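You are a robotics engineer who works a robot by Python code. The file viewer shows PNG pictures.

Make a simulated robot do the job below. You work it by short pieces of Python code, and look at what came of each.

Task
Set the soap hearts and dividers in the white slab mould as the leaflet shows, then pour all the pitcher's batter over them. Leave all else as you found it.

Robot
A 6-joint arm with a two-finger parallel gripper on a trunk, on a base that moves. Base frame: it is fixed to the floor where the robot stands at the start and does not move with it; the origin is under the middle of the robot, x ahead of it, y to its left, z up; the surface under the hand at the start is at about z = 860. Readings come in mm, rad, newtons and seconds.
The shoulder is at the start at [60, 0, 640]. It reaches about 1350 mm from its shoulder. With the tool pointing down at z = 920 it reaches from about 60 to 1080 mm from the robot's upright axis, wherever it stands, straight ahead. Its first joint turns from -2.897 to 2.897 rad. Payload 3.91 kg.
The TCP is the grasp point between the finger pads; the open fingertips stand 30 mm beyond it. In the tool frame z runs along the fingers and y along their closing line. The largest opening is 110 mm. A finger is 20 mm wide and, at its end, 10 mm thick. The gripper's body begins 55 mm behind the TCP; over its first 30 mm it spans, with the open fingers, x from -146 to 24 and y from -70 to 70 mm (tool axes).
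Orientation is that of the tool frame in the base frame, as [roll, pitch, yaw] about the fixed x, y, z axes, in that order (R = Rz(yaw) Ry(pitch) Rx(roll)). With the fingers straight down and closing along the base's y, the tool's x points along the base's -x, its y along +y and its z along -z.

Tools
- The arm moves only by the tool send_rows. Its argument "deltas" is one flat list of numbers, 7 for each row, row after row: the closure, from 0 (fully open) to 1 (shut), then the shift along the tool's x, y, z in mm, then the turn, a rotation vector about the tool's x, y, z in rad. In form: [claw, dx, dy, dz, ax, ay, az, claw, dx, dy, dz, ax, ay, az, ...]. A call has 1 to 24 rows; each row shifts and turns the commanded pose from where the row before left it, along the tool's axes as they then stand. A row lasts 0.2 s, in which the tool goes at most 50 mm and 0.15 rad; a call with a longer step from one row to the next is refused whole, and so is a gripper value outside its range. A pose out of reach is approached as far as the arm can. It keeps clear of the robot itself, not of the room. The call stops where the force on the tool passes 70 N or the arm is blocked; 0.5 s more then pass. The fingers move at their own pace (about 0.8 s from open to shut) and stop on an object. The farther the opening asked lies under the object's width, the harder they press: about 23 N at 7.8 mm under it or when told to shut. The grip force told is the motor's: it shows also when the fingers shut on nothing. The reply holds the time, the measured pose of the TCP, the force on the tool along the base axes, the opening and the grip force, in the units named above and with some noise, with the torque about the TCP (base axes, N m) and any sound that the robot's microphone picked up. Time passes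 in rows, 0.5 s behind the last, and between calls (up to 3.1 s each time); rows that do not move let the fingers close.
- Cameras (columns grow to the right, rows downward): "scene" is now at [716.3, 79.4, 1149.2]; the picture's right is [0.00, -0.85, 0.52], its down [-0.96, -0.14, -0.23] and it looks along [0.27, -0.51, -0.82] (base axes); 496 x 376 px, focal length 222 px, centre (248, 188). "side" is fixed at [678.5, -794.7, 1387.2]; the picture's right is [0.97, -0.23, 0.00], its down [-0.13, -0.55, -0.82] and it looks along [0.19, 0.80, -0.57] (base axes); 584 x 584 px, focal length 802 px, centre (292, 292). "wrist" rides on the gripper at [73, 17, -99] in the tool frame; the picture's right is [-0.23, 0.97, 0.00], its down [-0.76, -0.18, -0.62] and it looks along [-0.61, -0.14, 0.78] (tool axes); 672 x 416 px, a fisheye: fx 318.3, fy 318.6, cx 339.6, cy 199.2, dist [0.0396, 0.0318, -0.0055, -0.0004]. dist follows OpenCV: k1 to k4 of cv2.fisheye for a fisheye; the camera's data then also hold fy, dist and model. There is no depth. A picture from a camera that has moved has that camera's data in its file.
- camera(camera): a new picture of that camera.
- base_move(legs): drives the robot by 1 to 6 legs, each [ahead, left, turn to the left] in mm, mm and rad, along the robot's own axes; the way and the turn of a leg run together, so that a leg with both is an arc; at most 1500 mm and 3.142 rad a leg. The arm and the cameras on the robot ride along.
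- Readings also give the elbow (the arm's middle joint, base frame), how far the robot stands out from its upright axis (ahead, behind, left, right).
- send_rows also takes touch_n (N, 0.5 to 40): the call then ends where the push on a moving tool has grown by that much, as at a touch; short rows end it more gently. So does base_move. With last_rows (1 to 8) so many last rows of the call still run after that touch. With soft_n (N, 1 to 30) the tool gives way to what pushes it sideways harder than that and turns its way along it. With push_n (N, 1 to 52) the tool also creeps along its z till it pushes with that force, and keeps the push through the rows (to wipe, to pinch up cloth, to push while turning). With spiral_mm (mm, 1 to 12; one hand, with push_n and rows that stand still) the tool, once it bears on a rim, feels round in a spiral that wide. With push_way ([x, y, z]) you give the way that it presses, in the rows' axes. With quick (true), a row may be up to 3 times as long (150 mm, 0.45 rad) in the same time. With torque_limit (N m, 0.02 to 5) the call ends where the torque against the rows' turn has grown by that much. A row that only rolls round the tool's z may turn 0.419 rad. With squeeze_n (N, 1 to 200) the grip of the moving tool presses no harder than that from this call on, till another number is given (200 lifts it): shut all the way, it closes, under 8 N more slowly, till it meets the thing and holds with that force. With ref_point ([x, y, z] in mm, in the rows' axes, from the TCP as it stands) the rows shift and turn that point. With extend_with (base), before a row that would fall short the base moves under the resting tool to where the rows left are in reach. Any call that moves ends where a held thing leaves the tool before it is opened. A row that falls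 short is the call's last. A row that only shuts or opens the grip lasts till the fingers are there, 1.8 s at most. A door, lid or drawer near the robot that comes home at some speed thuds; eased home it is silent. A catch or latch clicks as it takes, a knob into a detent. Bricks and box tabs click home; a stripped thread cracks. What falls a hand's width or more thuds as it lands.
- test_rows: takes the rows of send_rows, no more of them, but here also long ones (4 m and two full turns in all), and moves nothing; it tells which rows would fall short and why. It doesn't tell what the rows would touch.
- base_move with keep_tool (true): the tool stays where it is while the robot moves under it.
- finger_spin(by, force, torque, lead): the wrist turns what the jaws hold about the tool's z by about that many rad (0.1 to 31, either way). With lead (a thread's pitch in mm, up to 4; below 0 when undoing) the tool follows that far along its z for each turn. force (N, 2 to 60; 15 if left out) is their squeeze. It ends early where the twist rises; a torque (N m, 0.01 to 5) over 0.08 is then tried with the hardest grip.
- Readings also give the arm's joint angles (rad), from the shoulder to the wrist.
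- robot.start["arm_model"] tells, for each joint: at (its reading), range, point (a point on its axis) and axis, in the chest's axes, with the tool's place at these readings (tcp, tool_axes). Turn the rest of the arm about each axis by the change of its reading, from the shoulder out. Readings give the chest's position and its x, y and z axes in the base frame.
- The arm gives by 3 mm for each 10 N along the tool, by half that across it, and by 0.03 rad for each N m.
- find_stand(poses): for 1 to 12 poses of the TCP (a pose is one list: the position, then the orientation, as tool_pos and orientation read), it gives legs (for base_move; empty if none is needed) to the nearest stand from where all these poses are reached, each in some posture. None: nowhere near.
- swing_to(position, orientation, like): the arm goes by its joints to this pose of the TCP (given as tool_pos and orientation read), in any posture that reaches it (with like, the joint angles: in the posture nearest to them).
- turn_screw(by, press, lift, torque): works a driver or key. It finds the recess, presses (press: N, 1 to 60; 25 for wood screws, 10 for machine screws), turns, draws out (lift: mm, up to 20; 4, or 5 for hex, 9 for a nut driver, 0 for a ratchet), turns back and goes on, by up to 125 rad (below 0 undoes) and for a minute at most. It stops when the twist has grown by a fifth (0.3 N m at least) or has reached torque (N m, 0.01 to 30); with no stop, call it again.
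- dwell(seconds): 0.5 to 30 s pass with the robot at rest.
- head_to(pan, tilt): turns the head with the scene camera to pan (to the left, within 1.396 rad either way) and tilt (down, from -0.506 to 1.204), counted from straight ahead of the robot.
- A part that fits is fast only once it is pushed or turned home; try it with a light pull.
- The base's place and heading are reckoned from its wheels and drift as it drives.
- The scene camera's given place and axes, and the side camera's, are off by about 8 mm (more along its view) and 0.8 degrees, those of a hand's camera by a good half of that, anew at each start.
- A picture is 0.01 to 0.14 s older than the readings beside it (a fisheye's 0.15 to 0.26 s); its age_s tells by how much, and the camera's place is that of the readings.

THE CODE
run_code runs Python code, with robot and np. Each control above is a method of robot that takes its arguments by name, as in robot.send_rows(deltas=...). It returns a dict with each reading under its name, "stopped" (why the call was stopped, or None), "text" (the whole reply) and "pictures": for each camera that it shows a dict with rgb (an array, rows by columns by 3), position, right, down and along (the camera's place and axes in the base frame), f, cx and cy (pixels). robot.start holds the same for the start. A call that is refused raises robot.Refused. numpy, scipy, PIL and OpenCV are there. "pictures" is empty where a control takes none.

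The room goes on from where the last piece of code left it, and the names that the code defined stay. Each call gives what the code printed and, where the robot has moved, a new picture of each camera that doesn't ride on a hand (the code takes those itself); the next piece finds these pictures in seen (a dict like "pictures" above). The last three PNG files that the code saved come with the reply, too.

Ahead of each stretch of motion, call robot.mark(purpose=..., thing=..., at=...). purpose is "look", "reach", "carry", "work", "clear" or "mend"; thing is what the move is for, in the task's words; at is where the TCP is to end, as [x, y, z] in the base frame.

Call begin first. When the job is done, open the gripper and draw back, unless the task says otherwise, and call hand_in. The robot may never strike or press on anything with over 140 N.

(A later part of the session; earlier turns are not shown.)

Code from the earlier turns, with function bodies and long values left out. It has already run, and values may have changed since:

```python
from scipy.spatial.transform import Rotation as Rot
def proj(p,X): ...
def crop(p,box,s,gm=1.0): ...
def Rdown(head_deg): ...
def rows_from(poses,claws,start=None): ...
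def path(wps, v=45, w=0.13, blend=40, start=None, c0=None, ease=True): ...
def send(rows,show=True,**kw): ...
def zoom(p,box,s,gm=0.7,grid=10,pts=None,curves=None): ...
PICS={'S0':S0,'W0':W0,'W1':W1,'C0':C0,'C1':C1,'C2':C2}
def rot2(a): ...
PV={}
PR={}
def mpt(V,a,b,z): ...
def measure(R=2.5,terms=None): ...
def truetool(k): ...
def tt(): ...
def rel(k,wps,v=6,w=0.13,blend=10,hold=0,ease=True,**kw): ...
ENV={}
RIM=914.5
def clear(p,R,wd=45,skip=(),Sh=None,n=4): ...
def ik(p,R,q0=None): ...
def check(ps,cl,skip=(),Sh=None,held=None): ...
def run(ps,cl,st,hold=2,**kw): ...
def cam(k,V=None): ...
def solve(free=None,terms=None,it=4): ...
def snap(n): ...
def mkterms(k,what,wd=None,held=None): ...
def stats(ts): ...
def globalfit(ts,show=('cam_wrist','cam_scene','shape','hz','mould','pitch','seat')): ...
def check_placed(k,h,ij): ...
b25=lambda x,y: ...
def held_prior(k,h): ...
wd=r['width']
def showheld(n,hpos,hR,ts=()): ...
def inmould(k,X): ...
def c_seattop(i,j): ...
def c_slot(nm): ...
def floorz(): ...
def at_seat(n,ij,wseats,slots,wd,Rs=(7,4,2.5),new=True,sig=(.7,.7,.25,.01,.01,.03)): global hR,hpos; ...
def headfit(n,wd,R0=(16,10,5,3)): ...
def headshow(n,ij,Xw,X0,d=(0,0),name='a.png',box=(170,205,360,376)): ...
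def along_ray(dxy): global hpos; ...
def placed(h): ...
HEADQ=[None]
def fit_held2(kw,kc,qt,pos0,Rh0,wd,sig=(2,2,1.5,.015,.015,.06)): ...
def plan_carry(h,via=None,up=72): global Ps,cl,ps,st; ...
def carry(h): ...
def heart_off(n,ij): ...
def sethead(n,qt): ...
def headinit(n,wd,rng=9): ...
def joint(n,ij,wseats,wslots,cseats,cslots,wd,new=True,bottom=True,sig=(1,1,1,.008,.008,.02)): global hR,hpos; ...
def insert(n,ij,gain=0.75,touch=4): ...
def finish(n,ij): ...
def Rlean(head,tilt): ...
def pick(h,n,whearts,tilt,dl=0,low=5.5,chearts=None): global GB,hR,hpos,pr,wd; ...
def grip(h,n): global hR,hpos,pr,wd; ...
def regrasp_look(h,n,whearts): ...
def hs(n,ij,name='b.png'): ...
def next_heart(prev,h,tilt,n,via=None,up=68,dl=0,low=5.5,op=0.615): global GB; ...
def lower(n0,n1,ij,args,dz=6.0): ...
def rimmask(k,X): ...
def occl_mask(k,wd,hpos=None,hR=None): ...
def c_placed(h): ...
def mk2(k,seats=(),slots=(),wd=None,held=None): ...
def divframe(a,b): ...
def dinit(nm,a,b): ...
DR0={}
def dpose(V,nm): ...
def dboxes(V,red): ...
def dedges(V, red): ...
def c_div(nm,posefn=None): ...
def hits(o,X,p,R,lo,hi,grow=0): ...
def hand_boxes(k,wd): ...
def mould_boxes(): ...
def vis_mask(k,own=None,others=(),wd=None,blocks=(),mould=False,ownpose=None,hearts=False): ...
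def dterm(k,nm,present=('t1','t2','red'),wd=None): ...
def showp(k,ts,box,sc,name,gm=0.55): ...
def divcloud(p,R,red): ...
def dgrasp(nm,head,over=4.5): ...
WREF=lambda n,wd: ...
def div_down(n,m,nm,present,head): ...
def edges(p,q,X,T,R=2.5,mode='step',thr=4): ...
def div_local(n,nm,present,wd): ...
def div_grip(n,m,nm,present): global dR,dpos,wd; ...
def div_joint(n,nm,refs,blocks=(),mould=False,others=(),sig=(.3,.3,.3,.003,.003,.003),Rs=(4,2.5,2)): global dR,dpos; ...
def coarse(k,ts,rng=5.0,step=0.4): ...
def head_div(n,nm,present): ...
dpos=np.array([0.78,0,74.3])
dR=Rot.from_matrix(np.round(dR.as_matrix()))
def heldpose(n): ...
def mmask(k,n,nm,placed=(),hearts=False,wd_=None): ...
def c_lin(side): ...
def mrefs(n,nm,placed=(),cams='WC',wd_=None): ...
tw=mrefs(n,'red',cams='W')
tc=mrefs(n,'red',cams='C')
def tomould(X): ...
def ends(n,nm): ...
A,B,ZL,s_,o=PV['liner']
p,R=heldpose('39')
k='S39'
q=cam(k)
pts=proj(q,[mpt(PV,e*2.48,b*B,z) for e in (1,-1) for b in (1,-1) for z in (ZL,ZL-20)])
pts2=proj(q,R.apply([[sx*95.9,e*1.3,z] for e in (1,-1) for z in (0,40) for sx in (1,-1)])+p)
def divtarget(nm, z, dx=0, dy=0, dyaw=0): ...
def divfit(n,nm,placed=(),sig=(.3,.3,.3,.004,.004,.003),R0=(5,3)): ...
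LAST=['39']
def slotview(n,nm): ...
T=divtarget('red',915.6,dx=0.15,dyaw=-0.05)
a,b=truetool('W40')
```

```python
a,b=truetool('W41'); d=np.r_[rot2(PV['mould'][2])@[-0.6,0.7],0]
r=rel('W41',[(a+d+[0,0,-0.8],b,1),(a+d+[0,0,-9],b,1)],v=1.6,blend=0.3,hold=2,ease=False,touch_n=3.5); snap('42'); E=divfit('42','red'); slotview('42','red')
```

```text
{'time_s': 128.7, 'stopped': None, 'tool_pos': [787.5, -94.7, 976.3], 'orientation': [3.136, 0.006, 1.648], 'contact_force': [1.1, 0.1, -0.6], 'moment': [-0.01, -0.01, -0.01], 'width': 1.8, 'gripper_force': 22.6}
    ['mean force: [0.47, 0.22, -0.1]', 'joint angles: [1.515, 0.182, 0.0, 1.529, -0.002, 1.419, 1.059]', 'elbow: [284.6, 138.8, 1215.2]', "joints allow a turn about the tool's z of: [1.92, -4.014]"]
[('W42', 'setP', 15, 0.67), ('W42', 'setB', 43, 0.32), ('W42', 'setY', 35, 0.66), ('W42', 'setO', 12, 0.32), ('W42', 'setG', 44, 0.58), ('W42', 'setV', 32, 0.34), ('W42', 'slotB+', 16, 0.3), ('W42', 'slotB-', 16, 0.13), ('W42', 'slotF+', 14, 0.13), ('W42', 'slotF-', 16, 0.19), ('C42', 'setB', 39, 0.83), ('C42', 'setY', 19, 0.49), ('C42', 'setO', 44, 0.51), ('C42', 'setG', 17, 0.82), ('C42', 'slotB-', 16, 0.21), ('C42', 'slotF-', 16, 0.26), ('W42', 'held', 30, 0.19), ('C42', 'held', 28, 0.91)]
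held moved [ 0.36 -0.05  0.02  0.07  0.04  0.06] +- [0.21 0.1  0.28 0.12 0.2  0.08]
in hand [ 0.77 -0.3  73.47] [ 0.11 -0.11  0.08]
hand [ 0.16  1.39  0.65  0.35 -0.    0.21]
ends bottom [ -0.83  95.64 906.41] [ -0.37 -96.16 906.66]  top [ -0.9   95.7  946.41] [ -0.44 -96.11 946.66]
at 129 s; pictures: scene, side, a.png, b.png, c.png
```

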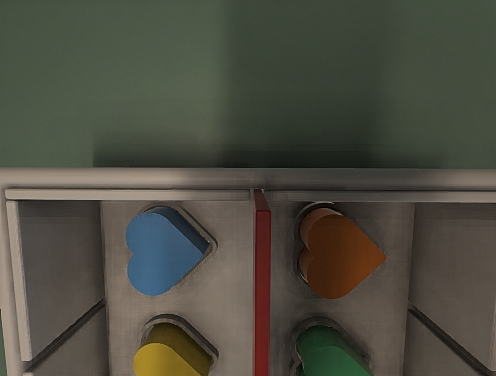

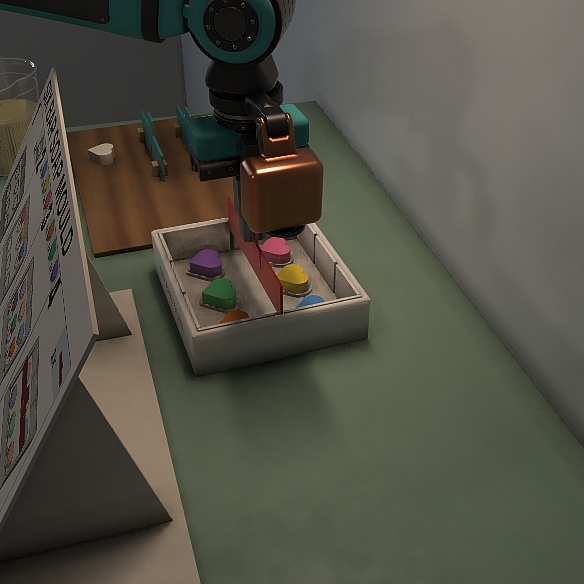

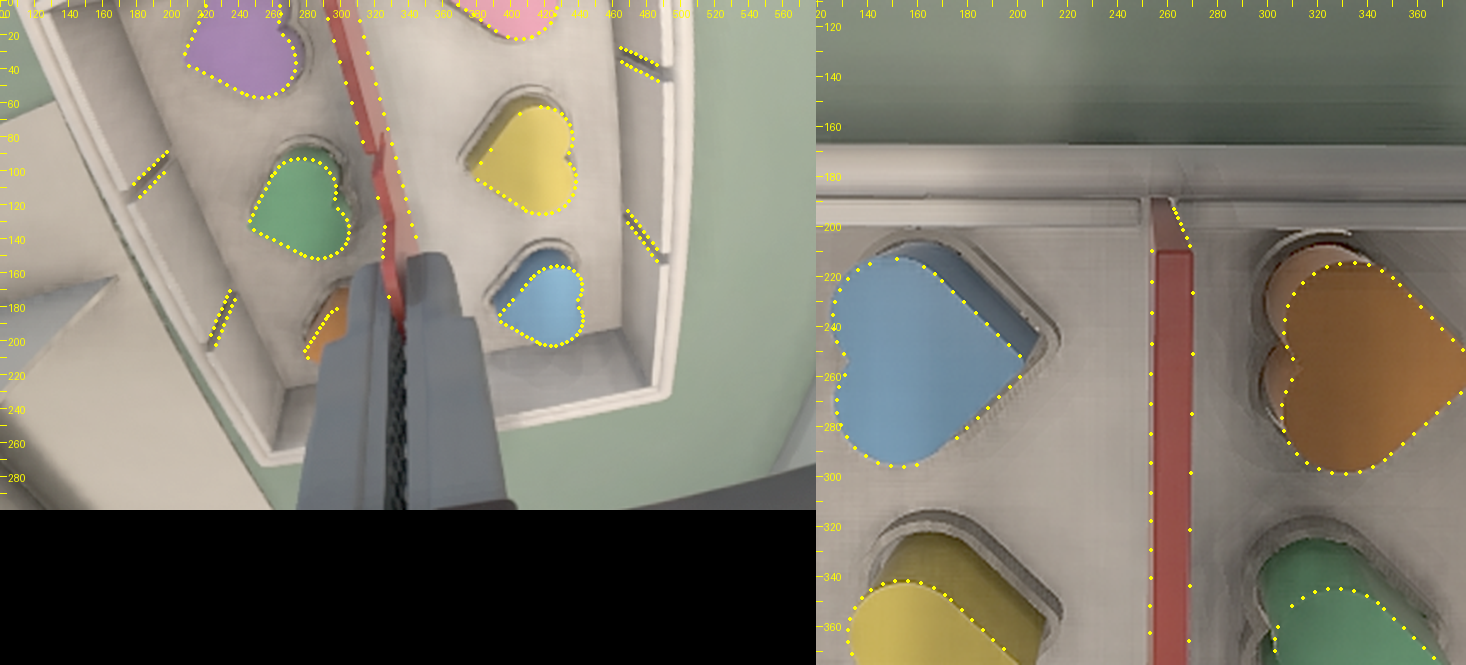

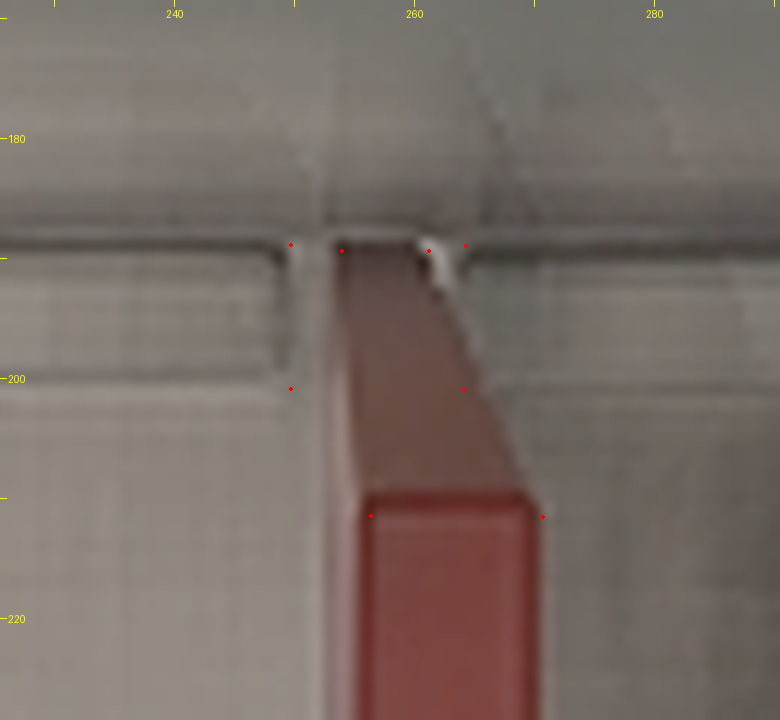

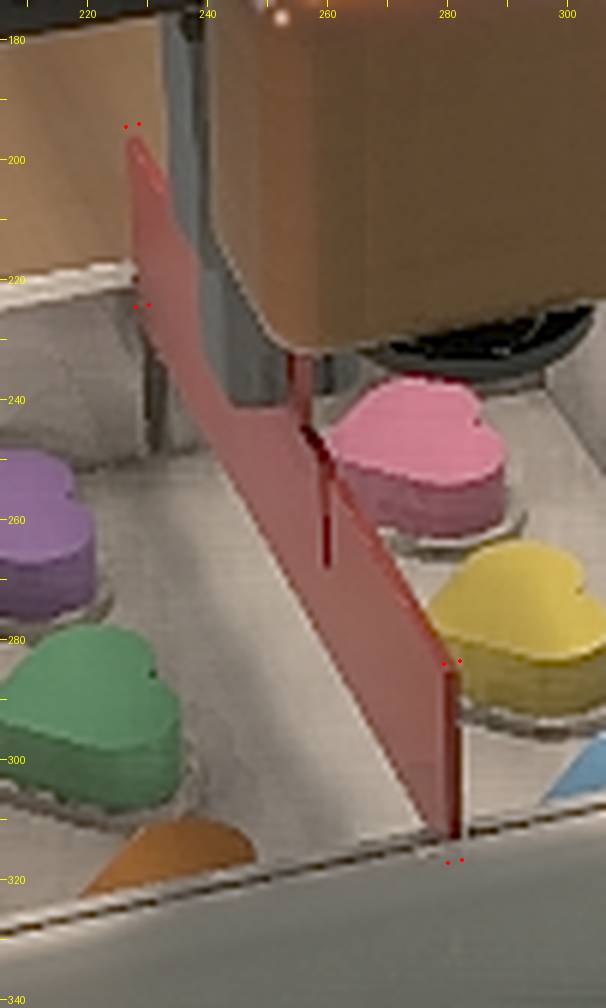

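```python
a,b=truetool('W42'); d=np.r_[rot2(PV['mould'][2])@[0.4,0.1],0]
ps=[(a+d*min(1,z/10)+[0,0,-z],b) for z in (4,9,14,19,24,28,31,33,34.5,36,37.5,39,40.5)]
r=send(rows_from(ps,[1]*len(ps),start=(a,b)),touch_n=6); snap('43'); E=divfit('43','red'); slotview('43','red')
```

```text
{'time_s': 131.7, 'stopped': "stopped in row 12: the force on the tool changed by as much as was asked; the commanded pose now lies on the row's line, as far along as the tool got", 'tool_pos': [789.0, -94.3, 941.5], 'orientation': [3.14, 0.0, 1.65], 'contact_force': [-0.5, -1.9, 0.2], 'moment': [-0.02, 0.04, 0.02], 'width': 1.8, 'gripper_force': 22.9}
    ['joint angles: [1.513, 0.19, 0.0, 1.58, 0.002, 1.367, 1.058]', 'elbow: [290.7, 134.8, 1210.0]', "joints allow a turn about the tool's z of: [1.92, -4.014]", "stopped in row 12: the force on the tool changed by as much as was asked; the commanded pose now lies on the row's line, as far along as the tool got"]
[('W43', 'setP', 19, 0.98), ('W43', 'setB', 44, 0.58), ('W43', 'setY', 35, 0.62), ('W43', 'setO', 5, 0.27), ('W43', 'setG', 44, 0.51), ('W43', 'setV', 35, 0.42), ('W43', 'slotB+', 16, 0.29), ('W43', 'slotB-', 16, 0.13), ('W43', 'slotF+', 16, 0.15), ('W43', 'slotF-', 16, 0.11), ('C43', 'setB', 41, 1.02), ('C43', 'setO', 42, 0.4), ('C43', 'slotB-', 3, 0.36), ('C43', 'slotF-', 0, None), ('W43', 'held', 30, 0.19), ('C43', 'held', 19, 0.36)]
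held moved [ 0.05  0.23 -0.12  0.07 -0.07 -0.06] +- [0.26 0.07 0.29 0.11 0.2  0.07]
in hand [ 0.82 -0.46 73.52] [ 0.14 -0.2  -0.01]
hand [-0.91  0.03  0.98  0.4   0.05  0.18]
ends bottom [ -0.09  96.98 873.45] [  0.21 -94.82 871.51]  top [  0.06  96.57 913.45] [  0.36 -95.23 911.51]
at 132 s; pictures: scene, side, a.png, b.png, c.png
```

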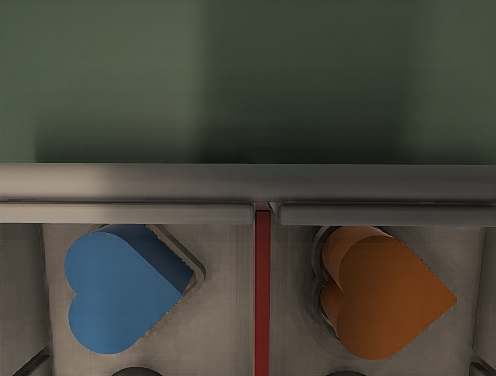

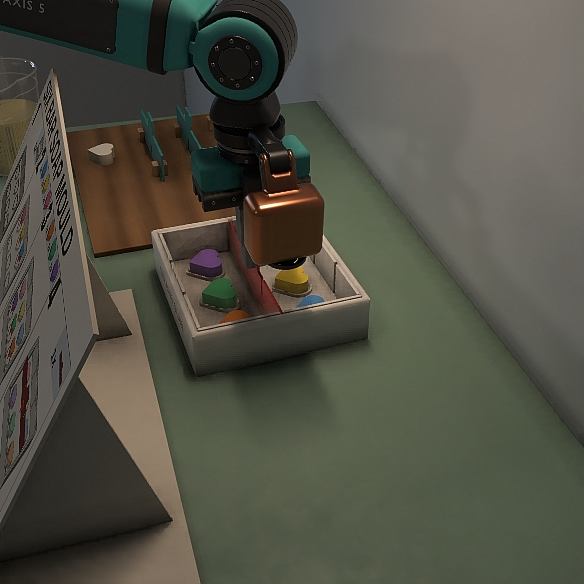

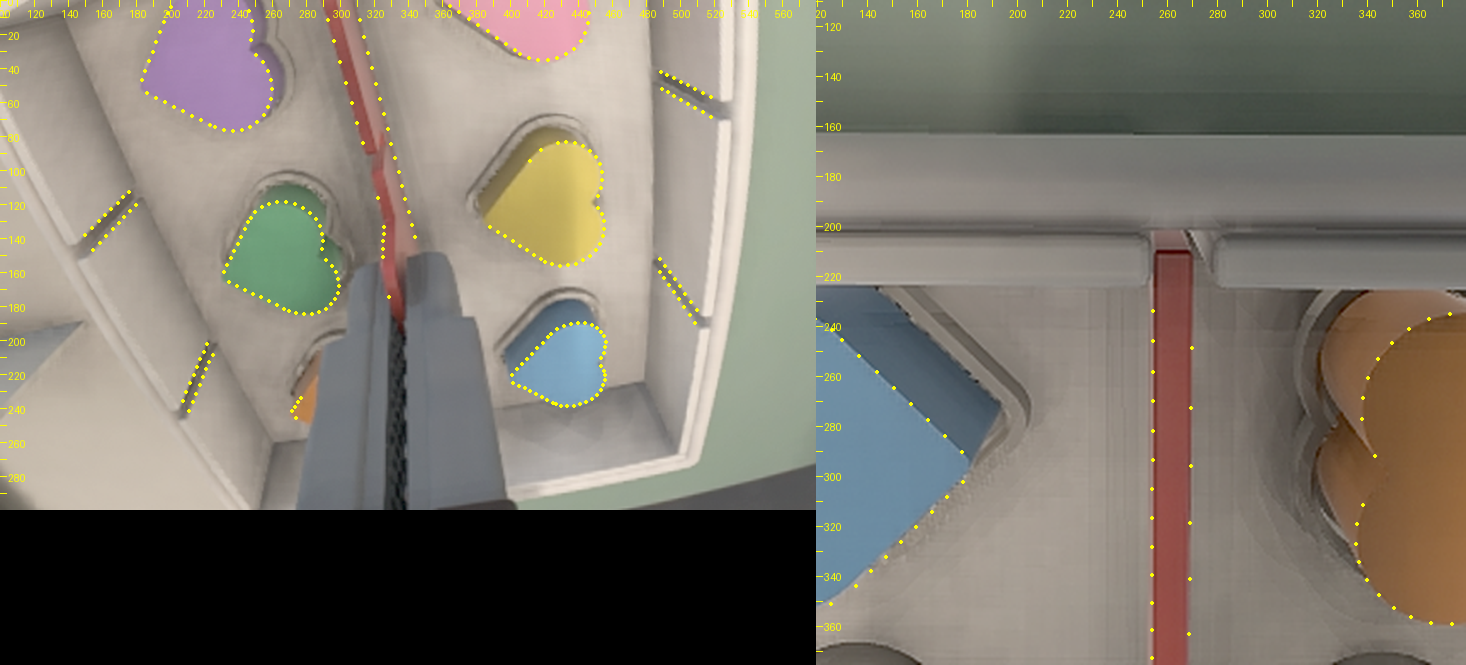

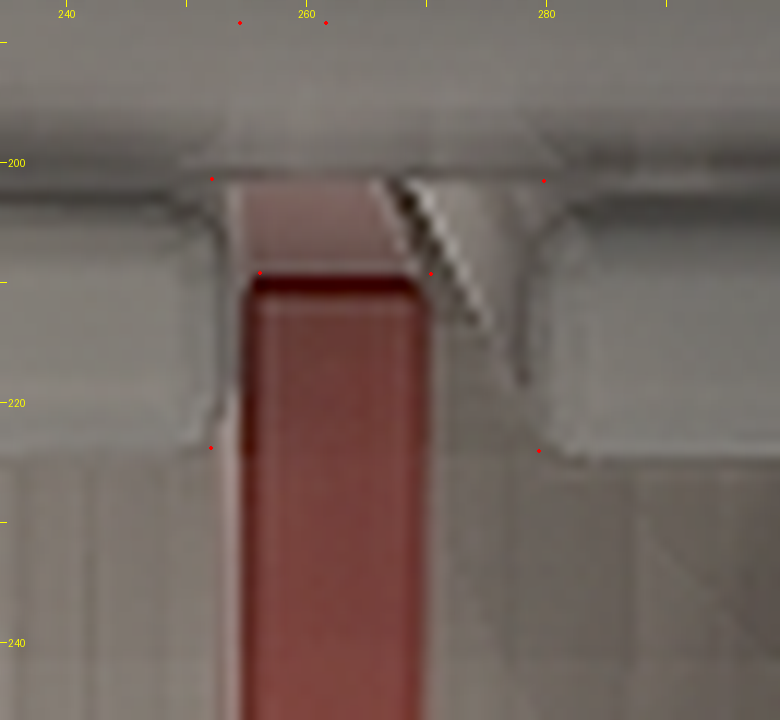

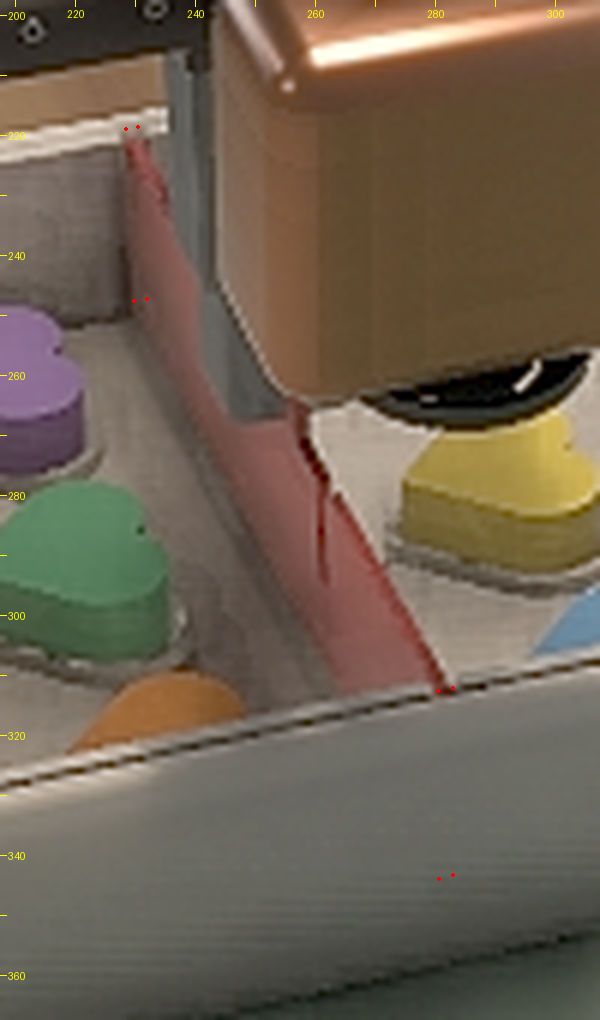

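```python
a,b=truetool('W43'); d=np.r_[rot2(PV['mould'][2])@[0,-1.0],0]
robot.mark(purpose='clear',thing='red divider',at=[float(x) for x in a+[0,0,40]])
r=send(rows_from([(a+d,b),(a+d,b),(a+d,b)],[1,1,0.84],start=(a,b)))
DR0['red']=Rot.from_euler('z',PV['mould'][2]+np.pi/2); PV['Dred']=np.r_[mpt(PV,0,0,floorz()),0,0,0]; ENV['red']=divcloud(*dpose(PV,'red'),True)
st=(a+d,b); GD=dgrasp('t2',-86); hov=GD[0]+[0,0,32]
p1,c1=path([(st[0]+[0,0,30],st[1],0.84)],v=15,start=st,ease=False,c0=0.84)
p2,c2=path([(st[0]+[0,12,52],st[1],0.8),(hov+[0,-30,18],GD[1],0.75),(hov,GD[1],0.75)],v=45,blend=18,start=p1[-1],c0=0.84)
ps,cl=p1+p2,c1+c2; check(ps,cl)
r=send(rows_from(p1,c1,start=st),show=False)
robot.mark(purpose='reach',thing='teal divider',at=[float(x) for x in GD[0]])
r=run(p2,c2,p1[-1]); snap('44')
ts=div_local('44','t2',('t1','t2'),r['width']); tc=head_div('44','t2',('t1','t2'))
a,b=truetool('W44'); GD=dgrasp('t2',-86); print(a-GD[0],np.degrees((b*GD[1].inv()).as_rotvec()))
showp('W44',ts,(0,0,480,320),2,'a.png'); showp('C44',tc,(120,110,496,376),2.5,'b.png'); crop(PICS['S44'],(140,190,390,380),4,0.7).save('c.png')
```

```text
{'time_s': 132.5, 'stopped': None, 'tool_pos': [788.6, -95.7, 942.8], 'orientation': [3.138, 0.0, 1.65], 'contact_force': [-0.5, -0.7, 0.4], 'moment': [0.0, 0.02, 0.01], 'width': 18.2, 'gripper_force': 0.1}
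    ['mean force: [0.29, 0.28, 0.27]', 'joint angles: [1.515, 0.19, 0.0, 1.58, 0.003, 1.365, 1.056]', 'elbow: [290.7, 134.8, 1210.0]', "joints allow a turn about the tool's z of: [1.92, -4.014]"]
rows 13 clear [(8, 0, 'red', 'finger'), (17, 12, 't2', 'finger'), (27, 0, 'leaflet', 'forearm'), (32, 12, 't1', 'finger'), (44, 0, 'hG', 'finger'), (44, 0, 'hY', 'finger')]
   q min [ 0.93  0.05  0.    1.51 -0.    1.4   1.06] max [1.51 0.19 0.   1.68 0.   1.46 1.66] step [0.07 0.03 0.   0.03 0.   0.03 0.07]
{'time_s': 136.0, 'stopped': None, 'tool_pos': [773.7, 295.2, 966.9], 'orientation': [3.141, 0.016, 1.63], 'contact_force': [-0.7, 0.2, -0.5], 'moment': [0.01, 0.05, -0.01], 'width': 27.2, 'gripper_force': 0.0}
    ['mean force: [0.2, 0.61, -0.19]', 'joint angles: [0.927, 0.065, 0.0, 1.688, -0.014, 1.386, 1.667]', 'elbow: [231.3, 213.5, 1228.5]', "joints allow a turn about the tool's z of: [1.222, -4.538]"]
   true [772.35 296.82 970.33] err [-2.26  3.94 -4.6 ] [-1.05  0.01 -0.22]
[('W44', 't1', 61, 0.11), ('W44', 't2', 72, 0.18), ('W44', 'hW', 44, 0.07)]
hand_44 [ 1.21 -0.97 -0.34 -0.02 -0.01  0.  ] +- [0.25 0.35 0.35 0.1  0.08 0.07]
divider moved [-0.13  0.16 -0.04 -0.35 -0.   -0.02]
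coarse [146.6   3.4   0.2]
[('C44', 't1', 37, 0.21), ('C44', 't2', 37, 0.28)]
head [-102.47    1.09   -5.59] [ 0.01 -0.16  0.06]
[-0.84  2.77 27.13] [-1.07  0.   -0.2 ]
at 136 s; pictures: scene, side, a.png, b.png, c.png
```

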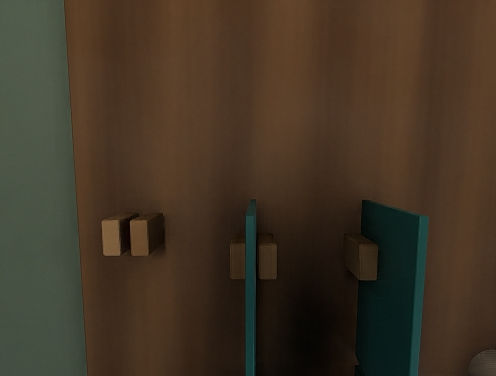

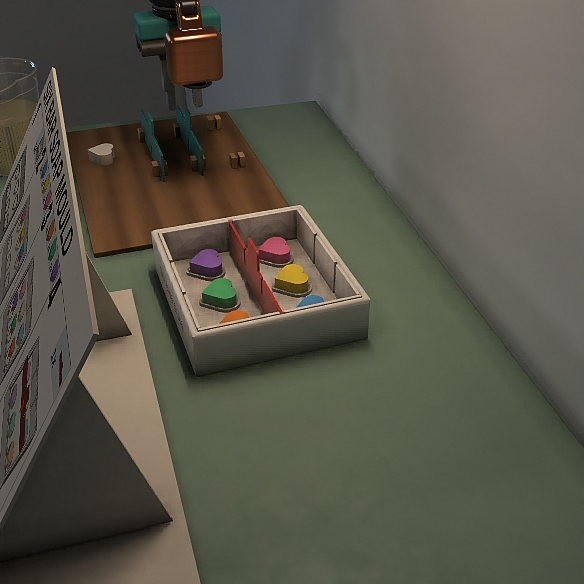

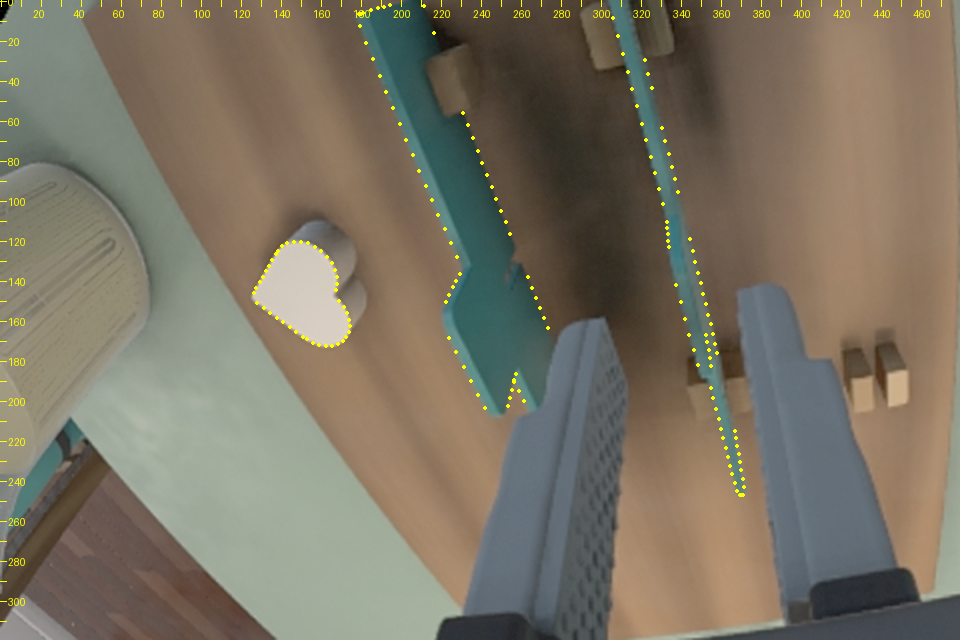

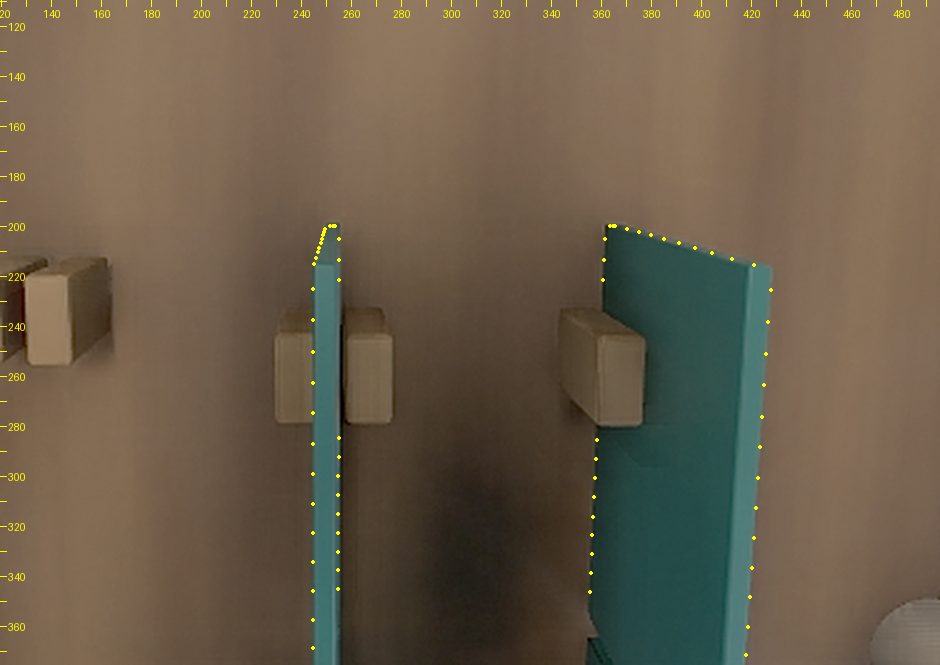

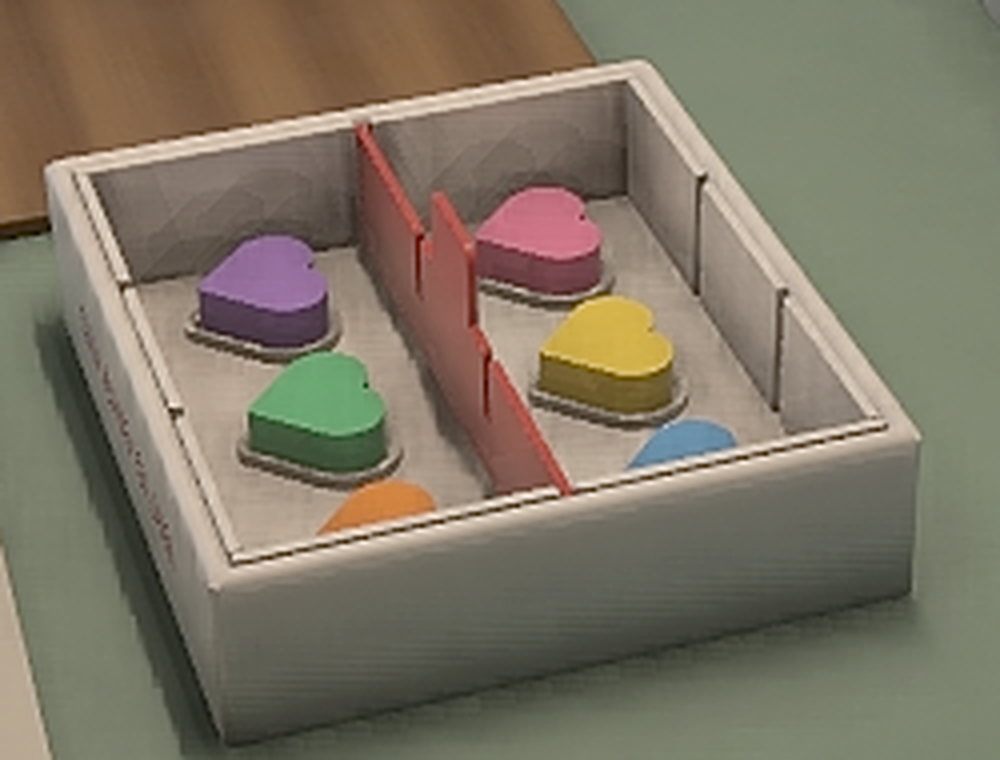

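```python
e,er,ts=div_down('44','45','t2',('t1','t2'),-86)
showp('W45',ts,(100,0,480,320),2,'a.png')
```

```text
{'time_s': 137.8, 'stopped': None, 'tool_pos': [777.4, 291.2, 941.3], 'orientation': [3.135, -0.012, 1.629], 'contact_force': [0.0, 0.2, -0.9], 'moment': [0.04, 0.01, 0.0], 'width': 14.9, 'gripper_force': 0.0}
    ['mean force: [-0.37, 0.07, -0.15]', 'joint angles: [0.944, 0.07, 0.0, 1.731, 0.012, 1.332, 1.644]', 'elbow: [232.9, 213.3, 1227.2]', "joints allow a turn about the tool's z of: [1.222, -4.538]"]
[('W45', 't1', 67, 0.16), ('W45', 't2', 39, 0.19), ('W45', 'hW', 44, 0.06)]
hand_45 [ 0.57  0.94  0.26  0.   -0.01 -0.02] +- [0.21 0.3  0.3  0.09 0.08 0.07]
divider moved [ 0.11  0.03 -0.   -0.23 -0.    0.03]
tool-frame err [-1.37  0.35 -0.18] [-0.11  0.61  0.18]
at 138 s; pictures: scene, side, a.png
```

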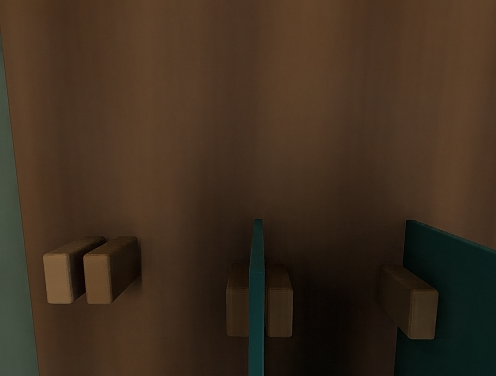

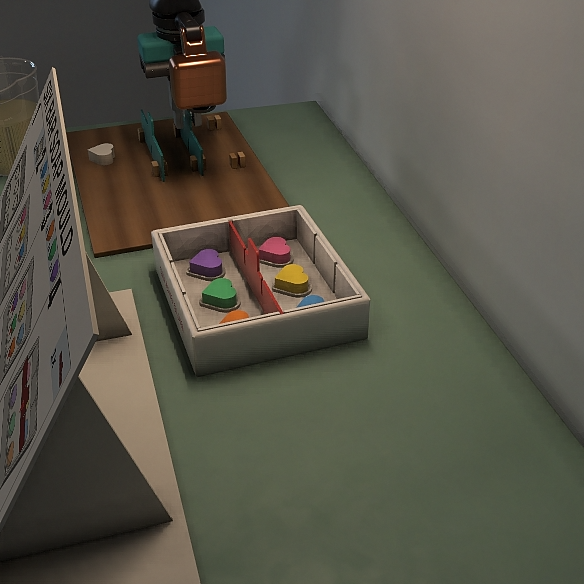

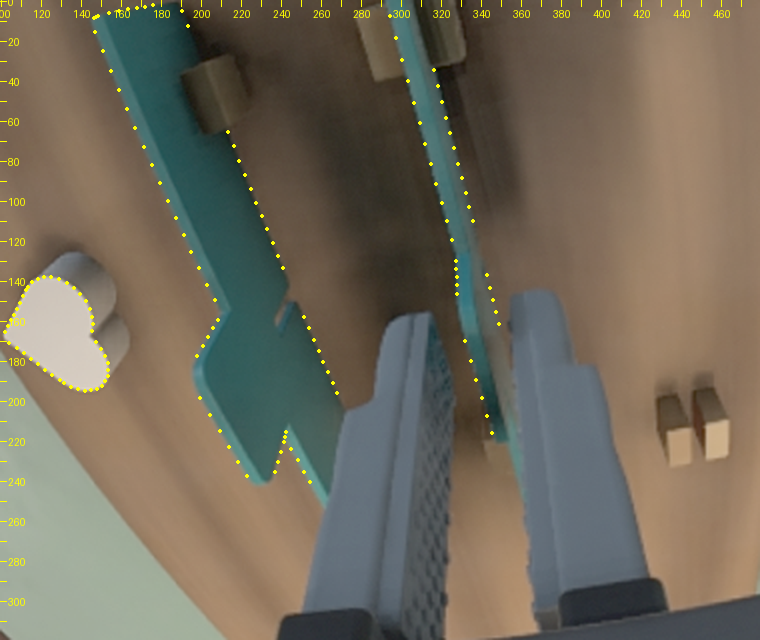

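```python
th=div_grip('45','46','t2',('t1','t2'))
SIDE={'t2':-1,'t1':1}
print(dpos)
st=truetool('W46')
for nm_side in (-1,1):
    SIDE['t2']=nm_side
    Rt=Rdown(np.degrees(PV['mould'][2])); g=mpt(PV,0,nm_side*31.5,floorz())-Rt.apply(dpos)
    print(nm_side,clear(g,Rt,2,skip=('t2',),n=6),ik(g,Rt))
SIDE['t2']=-1
```

```text
{'time_s': 138.6, 'stopped': None, 'tool_pos': [777.8, 290.8, 941.5], 'orientation': [-3.141, -0.011, 1.629], 'contact_force': [-0.7, -0.8, 0.8], 'moment': [-0.05, 0.04, 0.0], 'width': 2.2, 'gripper_force': 22.6}
    ['mean force: [-0.32, 0.2, -0.07]', 'joint angles: [0.944, 0.072, 0.0, 1.73, 0.012, 1.335, 1.644]', 'elbow: [234.4, 211.7, 1229.5]', "joints allow a turn about the tool's z of: [1.222, -4.538]"]
[('W46', 't1', 75, 0.2), ('W46', 'hW', 44, 0.08), ('W46', 'held', 30, 0.4), ('C46', 'held', 24, 0.24)]
held moved [ 0.51  0.43  0.58 -0.69 -0.15 -0.06] +- [0.27 0.18 0.45 0.14 0.2  0.1 ]
in hand [ 1.13 -0.27 73.8 ] [-0.77  0.53 -0.06]
[ 1.13 -0.27 73.8 ]
-1 [(3, 'red', 'finger'), (14, 'leaflet', 'forearm'), (33, 'hG', 'finger'), (33, 'hO', 'finger'), (36, 'hB', 'finger'), (36, 'hY', 'finger')] [ 1.55  0.22  0.    1.54 -0.    1.38 -0.54]
1 [(4, 'red', 'finger'), (26, 'leaflet', 'forearm'), (33, 'hG', 'finger'), (33, 'hV', 'finger'), (36, 'hP', 'finger'), (36, 'hY', 'finger')] [ 1.47  0.17  0.    1.61 -0.    1.36 -0.46]
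at 139 s; pictures: scene, side, a.png
```

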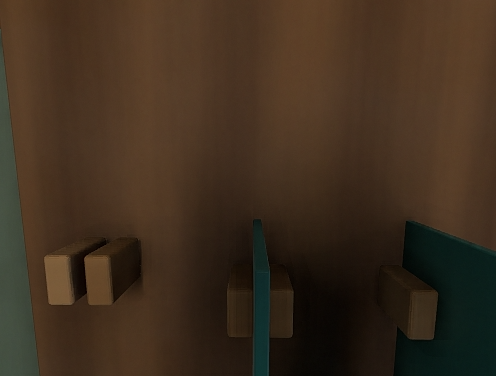

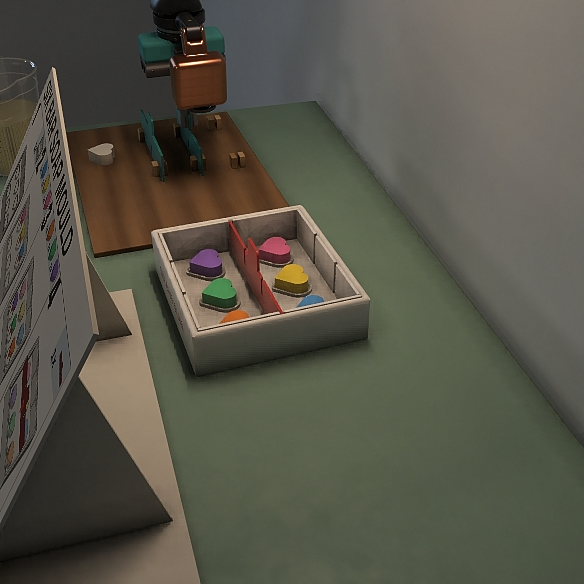

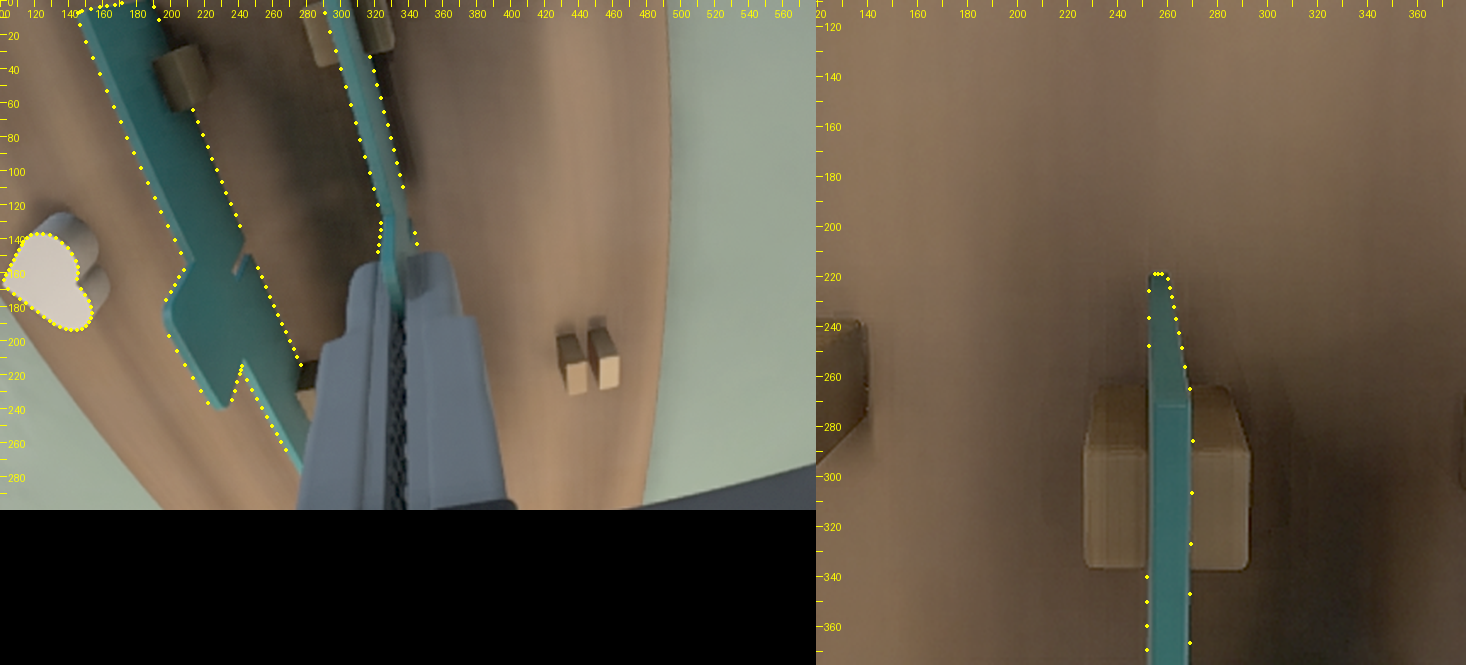

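```python
def carry_teal(n,nm):
    st=truetool('W'+n); Rt=Rdown(np.degrees(PV['mould'][2])); goal=mpt(PV,0,SIDE[nm]*31.5,RIM+11)-Rt.apply(dpos)
    p1,c1=path([(st[0]+[0,0,26],st[1],1)],v=13,start=st,ease=False,c0=1)
    wps=[(st[0]+[0,0,62],st[1],1),(st[0]+[0,-30,88],st[1],1),(goal+[0,40,36],Rt,1),(goal+[0,0,26],Rt,1),(goal,Rt,1)]
    p2,c2=path(wps,v=40,blend=16,start=p1[-1],c0=1); ps,cl=p1+p2,c1+c2
    check(ps,cl,skip=(nm,),held=2)
    from scipy.spatial import cKDTree
    for o in ENV:
        if o in (nm,'table','wall'): continue
        kd=cKDTree(ENV[o]); dm=[kd.query(divcloud(R.apply(dpos)+p,R*dR,False))[0].min() for p,R in ps]
        if min(dm)<40: print(o,np.round(dm))
    return st,ps,cl,[float(x) for x in mpt(PV,0,SIDE[nm]*31.5,floorz())-Rt.apply(dpos)]
st,ps,cl,at=carry_teal('46','t2')
```

```text
rows 19 clear [(34, 18, 'red', 'finger'), (42, 0, 't1', 'finger'), (49, 18, 'leaflet', 'forearm'), (70, 17, 'leaflet', 'wcam'), (75, 18, 'mould', 'finger'), (76, 0, 't1', 'body')]
   q min [ 0.94  0.06  0.    1.42 -0.    1.37 -0.54] max [1.55 0.21 0.   1.71 0.01 1.53 1.66] step [0.05 0.02 0.   0.05 0.   0.06 0.17]
mould [198. 198. 198. 182. 156. 131. 107.  86.  68.  54.  46.  46.  46.  46.
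  46.  46.  44.  27.  10.]
t1 [ 52.  53.  53.  54.  52.  42.  35.  49.  51.  65.  92. 125. 161. 198.
 235. 273. 308. 334. 334.]
red [206. 206. 206. 191. 166. 142. 122. 106.  94.  87.  77.  64.  53.  49.
  48.  29.  24.  15.  14.]
hO [348. 348. 349. 335. 310. 286. 265. 246. 229. 213. 200. 188. 173. 153.
 129. 106.  82.  56.  39.]
hG [286. 286. 287. 274. 250. 228. 208. 191. 176. 164. 155. 142. 124. 105.
  86.  75.  71.  56.  39.]
at 139 s; pictures: none, as the robot has not moved
```

```python
robot.mark(purpose='carry',thing='teal divider',at=at)
r=run(ps,cl,st); snap('47')
PV['hand_0']=np.zeros(6); LAST[0]='0'
E=divfit('47','t2',placed=('red',),sig=(.5,.5,.5,.01,.005,.005),R0=(8,5,3)); slotview('47','t2')
```

```text
{'time_s': 142.9, 'stopped': None, 'tool_pos': [795.7, -123.7, 998.7], 'orientation': [-3.141, 0.005, -3.059], 'contact_force': [-0.5, 0.9, -0.4], 'moment': [-0.03, 0.02, 0.02], 'width': 2.2, 'gripper_force': 22.7}
    ['mean force: [0.26, -0.61, -0.91]', 'joint angles: [1.548, 0.216, 0.0, 1.443, 0.003, 1.475, -0.55]', 'elbow: [301.5, 123.0, 1206.9]', "joints allow a turn about the tool's z of: [3.491, -2.443]"]
   true [ 793.97 -125.09 1001.35] err [ 2.58 -0.59  2.05] [-0.02 -0.52  0.13]
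[('W47', 'setP', 42, 0.27), ('W47', 'setB', 23, 0.56), ('W47', 'setY', 27, 0.5), ('W47', 'setO', 35, 0.31), ('W47', 'setG', 33, 0.37), ('W47', 'setV', 26, 1.0), ('W47', 'slotB+', 16, 0.32), ('W47', 'slotL', 7, 0.26), ('W47', 'slotR', 8, 0.09), ('C47', 'setP', 41, 0.39), ('C47', 'setB', 35, 0.21), ('C47', 'setY', 44, 0.33), ('C47', 'slotL', 7, 0.12), ('C47', 'slotR', 6, 0.32), ('W47', 'held', 33, 0.36), ('C47', 'held', 31, 0.22)]
held moved [-0.29 -0.16  0.1   0.62 -0.07  0.17] +- [0.24 0.13 0.4  0.13 0.24 0.11]
in hand [ 0.82 -0.07 73.66] [-0.15  0.43  0.09]
hand [-0.96  0.79  0.76  0.   -0.03  0.03]
ends bottom [-81.87 -31.65 927.04] [ 87.27 -30.95 929.95]  top [-82.56 -31.71 967.03] [ 86.59 -31.02 969.95]
at 143 s; pictures: scene, side, a.png, b.png, c.png
```

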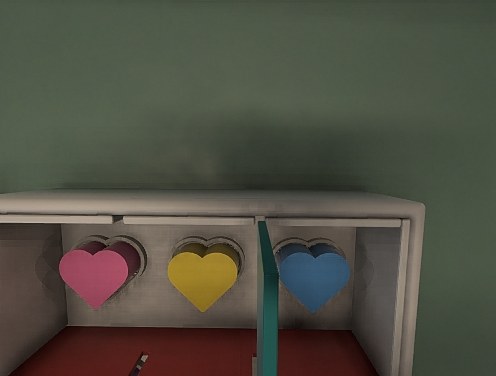

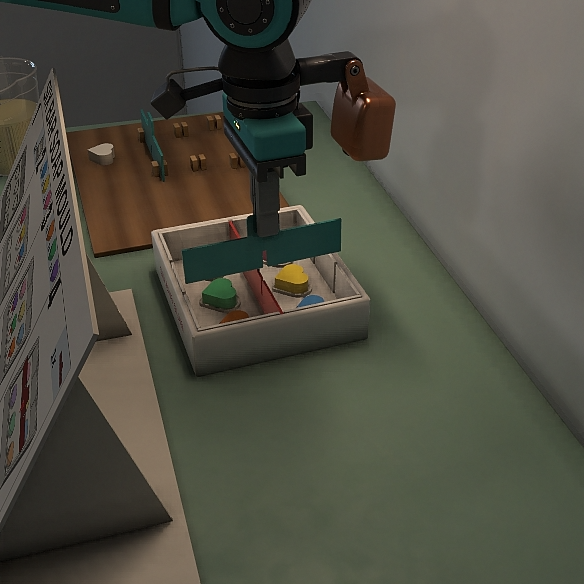

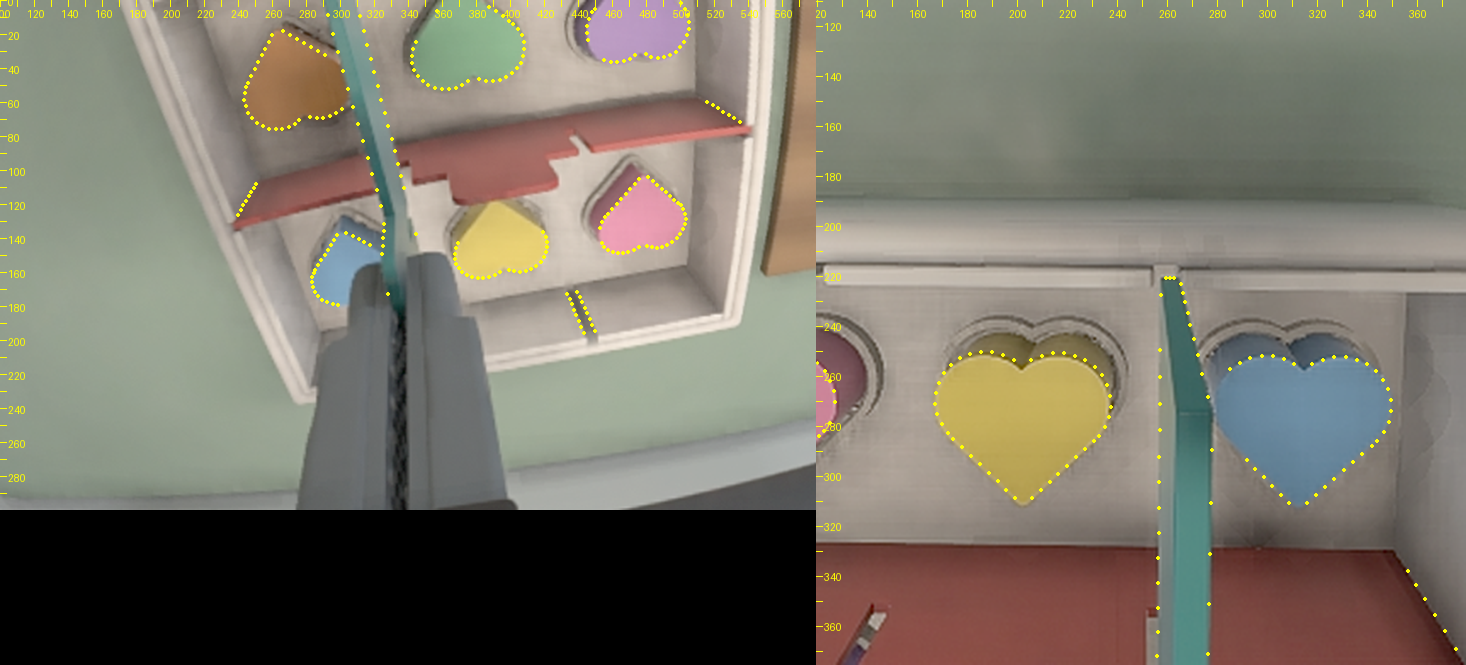

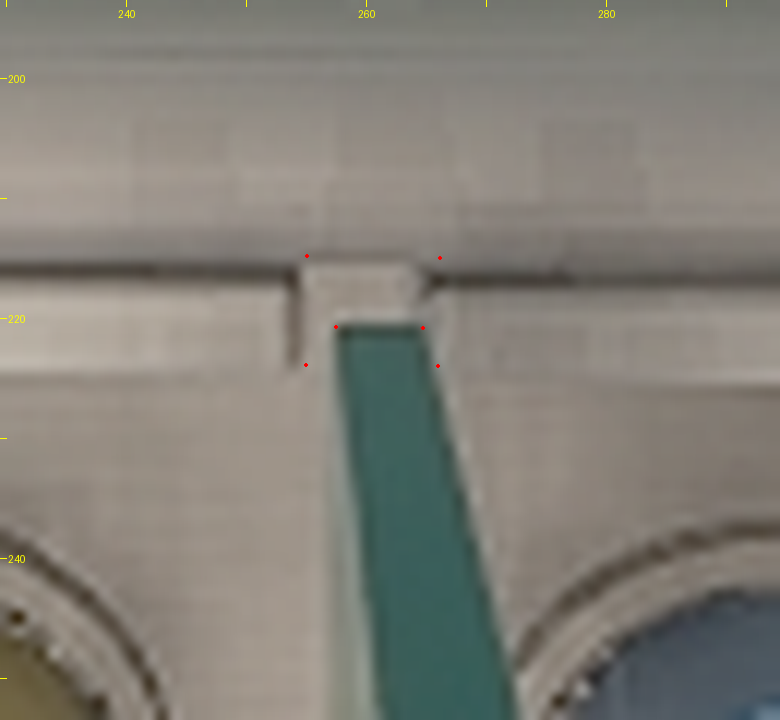

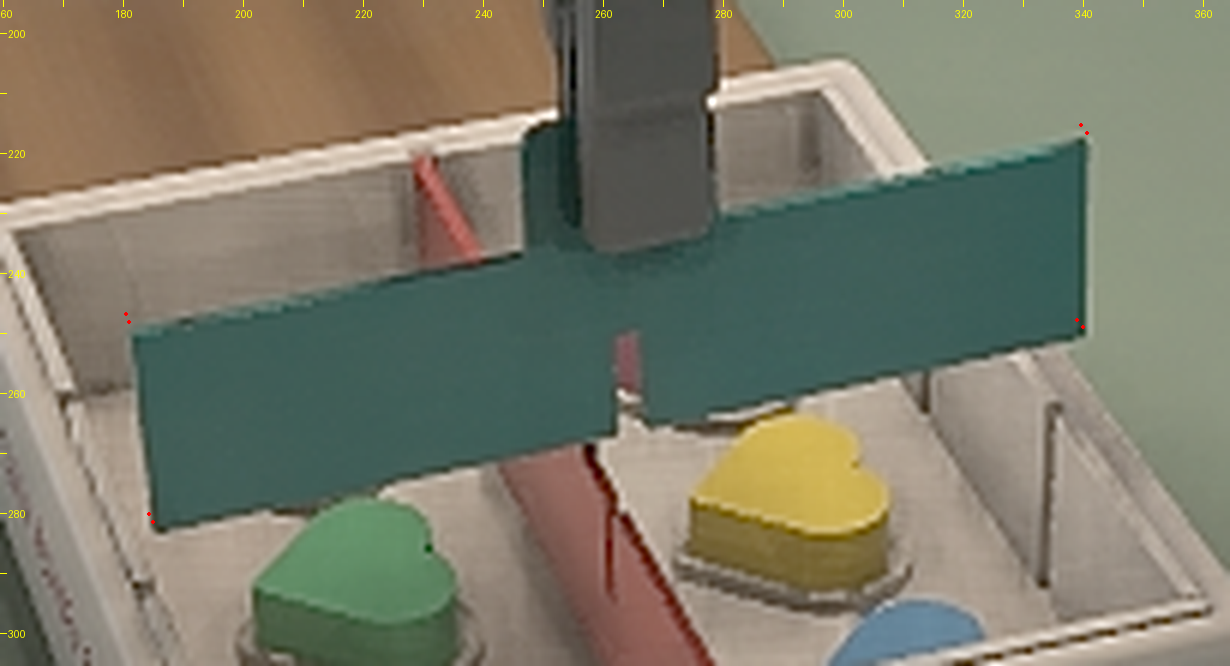

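```python
n='47'
PR['Dred']=(PV['Dred'].copy(),np.array([.7,.7,.4,.03,.002,.005]))
def redterms(n,nm,placed,cams='WC'):
    ts=[]
    for c in cams:
        k=c+n; m1=vis_mask(k,'red',[x for x in placed if x!='red'],wd,(),True,None,True)
        def mk(m,X,k=k,m1=m1):
            ok=m1(m,X)
            if nm:
                p,R=heldpose(n)
                for lo,hi in dboxes(PV,False): ok&=~hits(cam(k)['position'],X,p,R,lo,hi,1.5)
            return ok
        ts.append(dict(pic=k,fn=c_div('red'),deps=['Dred'],mode='chroma',sd=0.5,mask=mk,name='red'))
    return ts
tr=redterms(n,'t2',('red',))
for R_ in (3,2): measure(R_,tr); S=solve(free=['Dred'],terms=tr,it=3)
stats(tr); print(tomould(PV['Dred'][:3]),np.degrees(PV['Dred'][3:]),S['Dred'])
p,R=dpose(PV,'red'); P=R.apply([[s*31.5+e*2.2,y*1.3,z] for s in (1,-1) for e in (1,-1) for y in (1,-1) for z in (20,39.7)]+[[e*17,y*1.3,z] for e in (1,-1) for y in (1,-1) for z in (40,60)])+p
zoom(PICS['W47'],(300,60,470,140),7,0.6,pts=proj(cam('W47'),P)).save('a.png')
zoom(PICS['C47'],(110,320,290,376),6,0.6,pts=proj(cam('C47'),P)).save('b.png')
zoom(PICS['S44'],(220,210,300,320),8,0.6,pts=proj(cam('S44'),P)).save('c.png')
```

```text
[('W47', 'red', 76, 0.22), ('C47', 'red', 35, 0.19)]
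[[  0.16   0.25 871.75]] [-0.19 -0.08  0.21] [0.11 0.32 0.16 0.   0.   0.  ]
at 143 s; pictures: a.png, b.png, c.png
```

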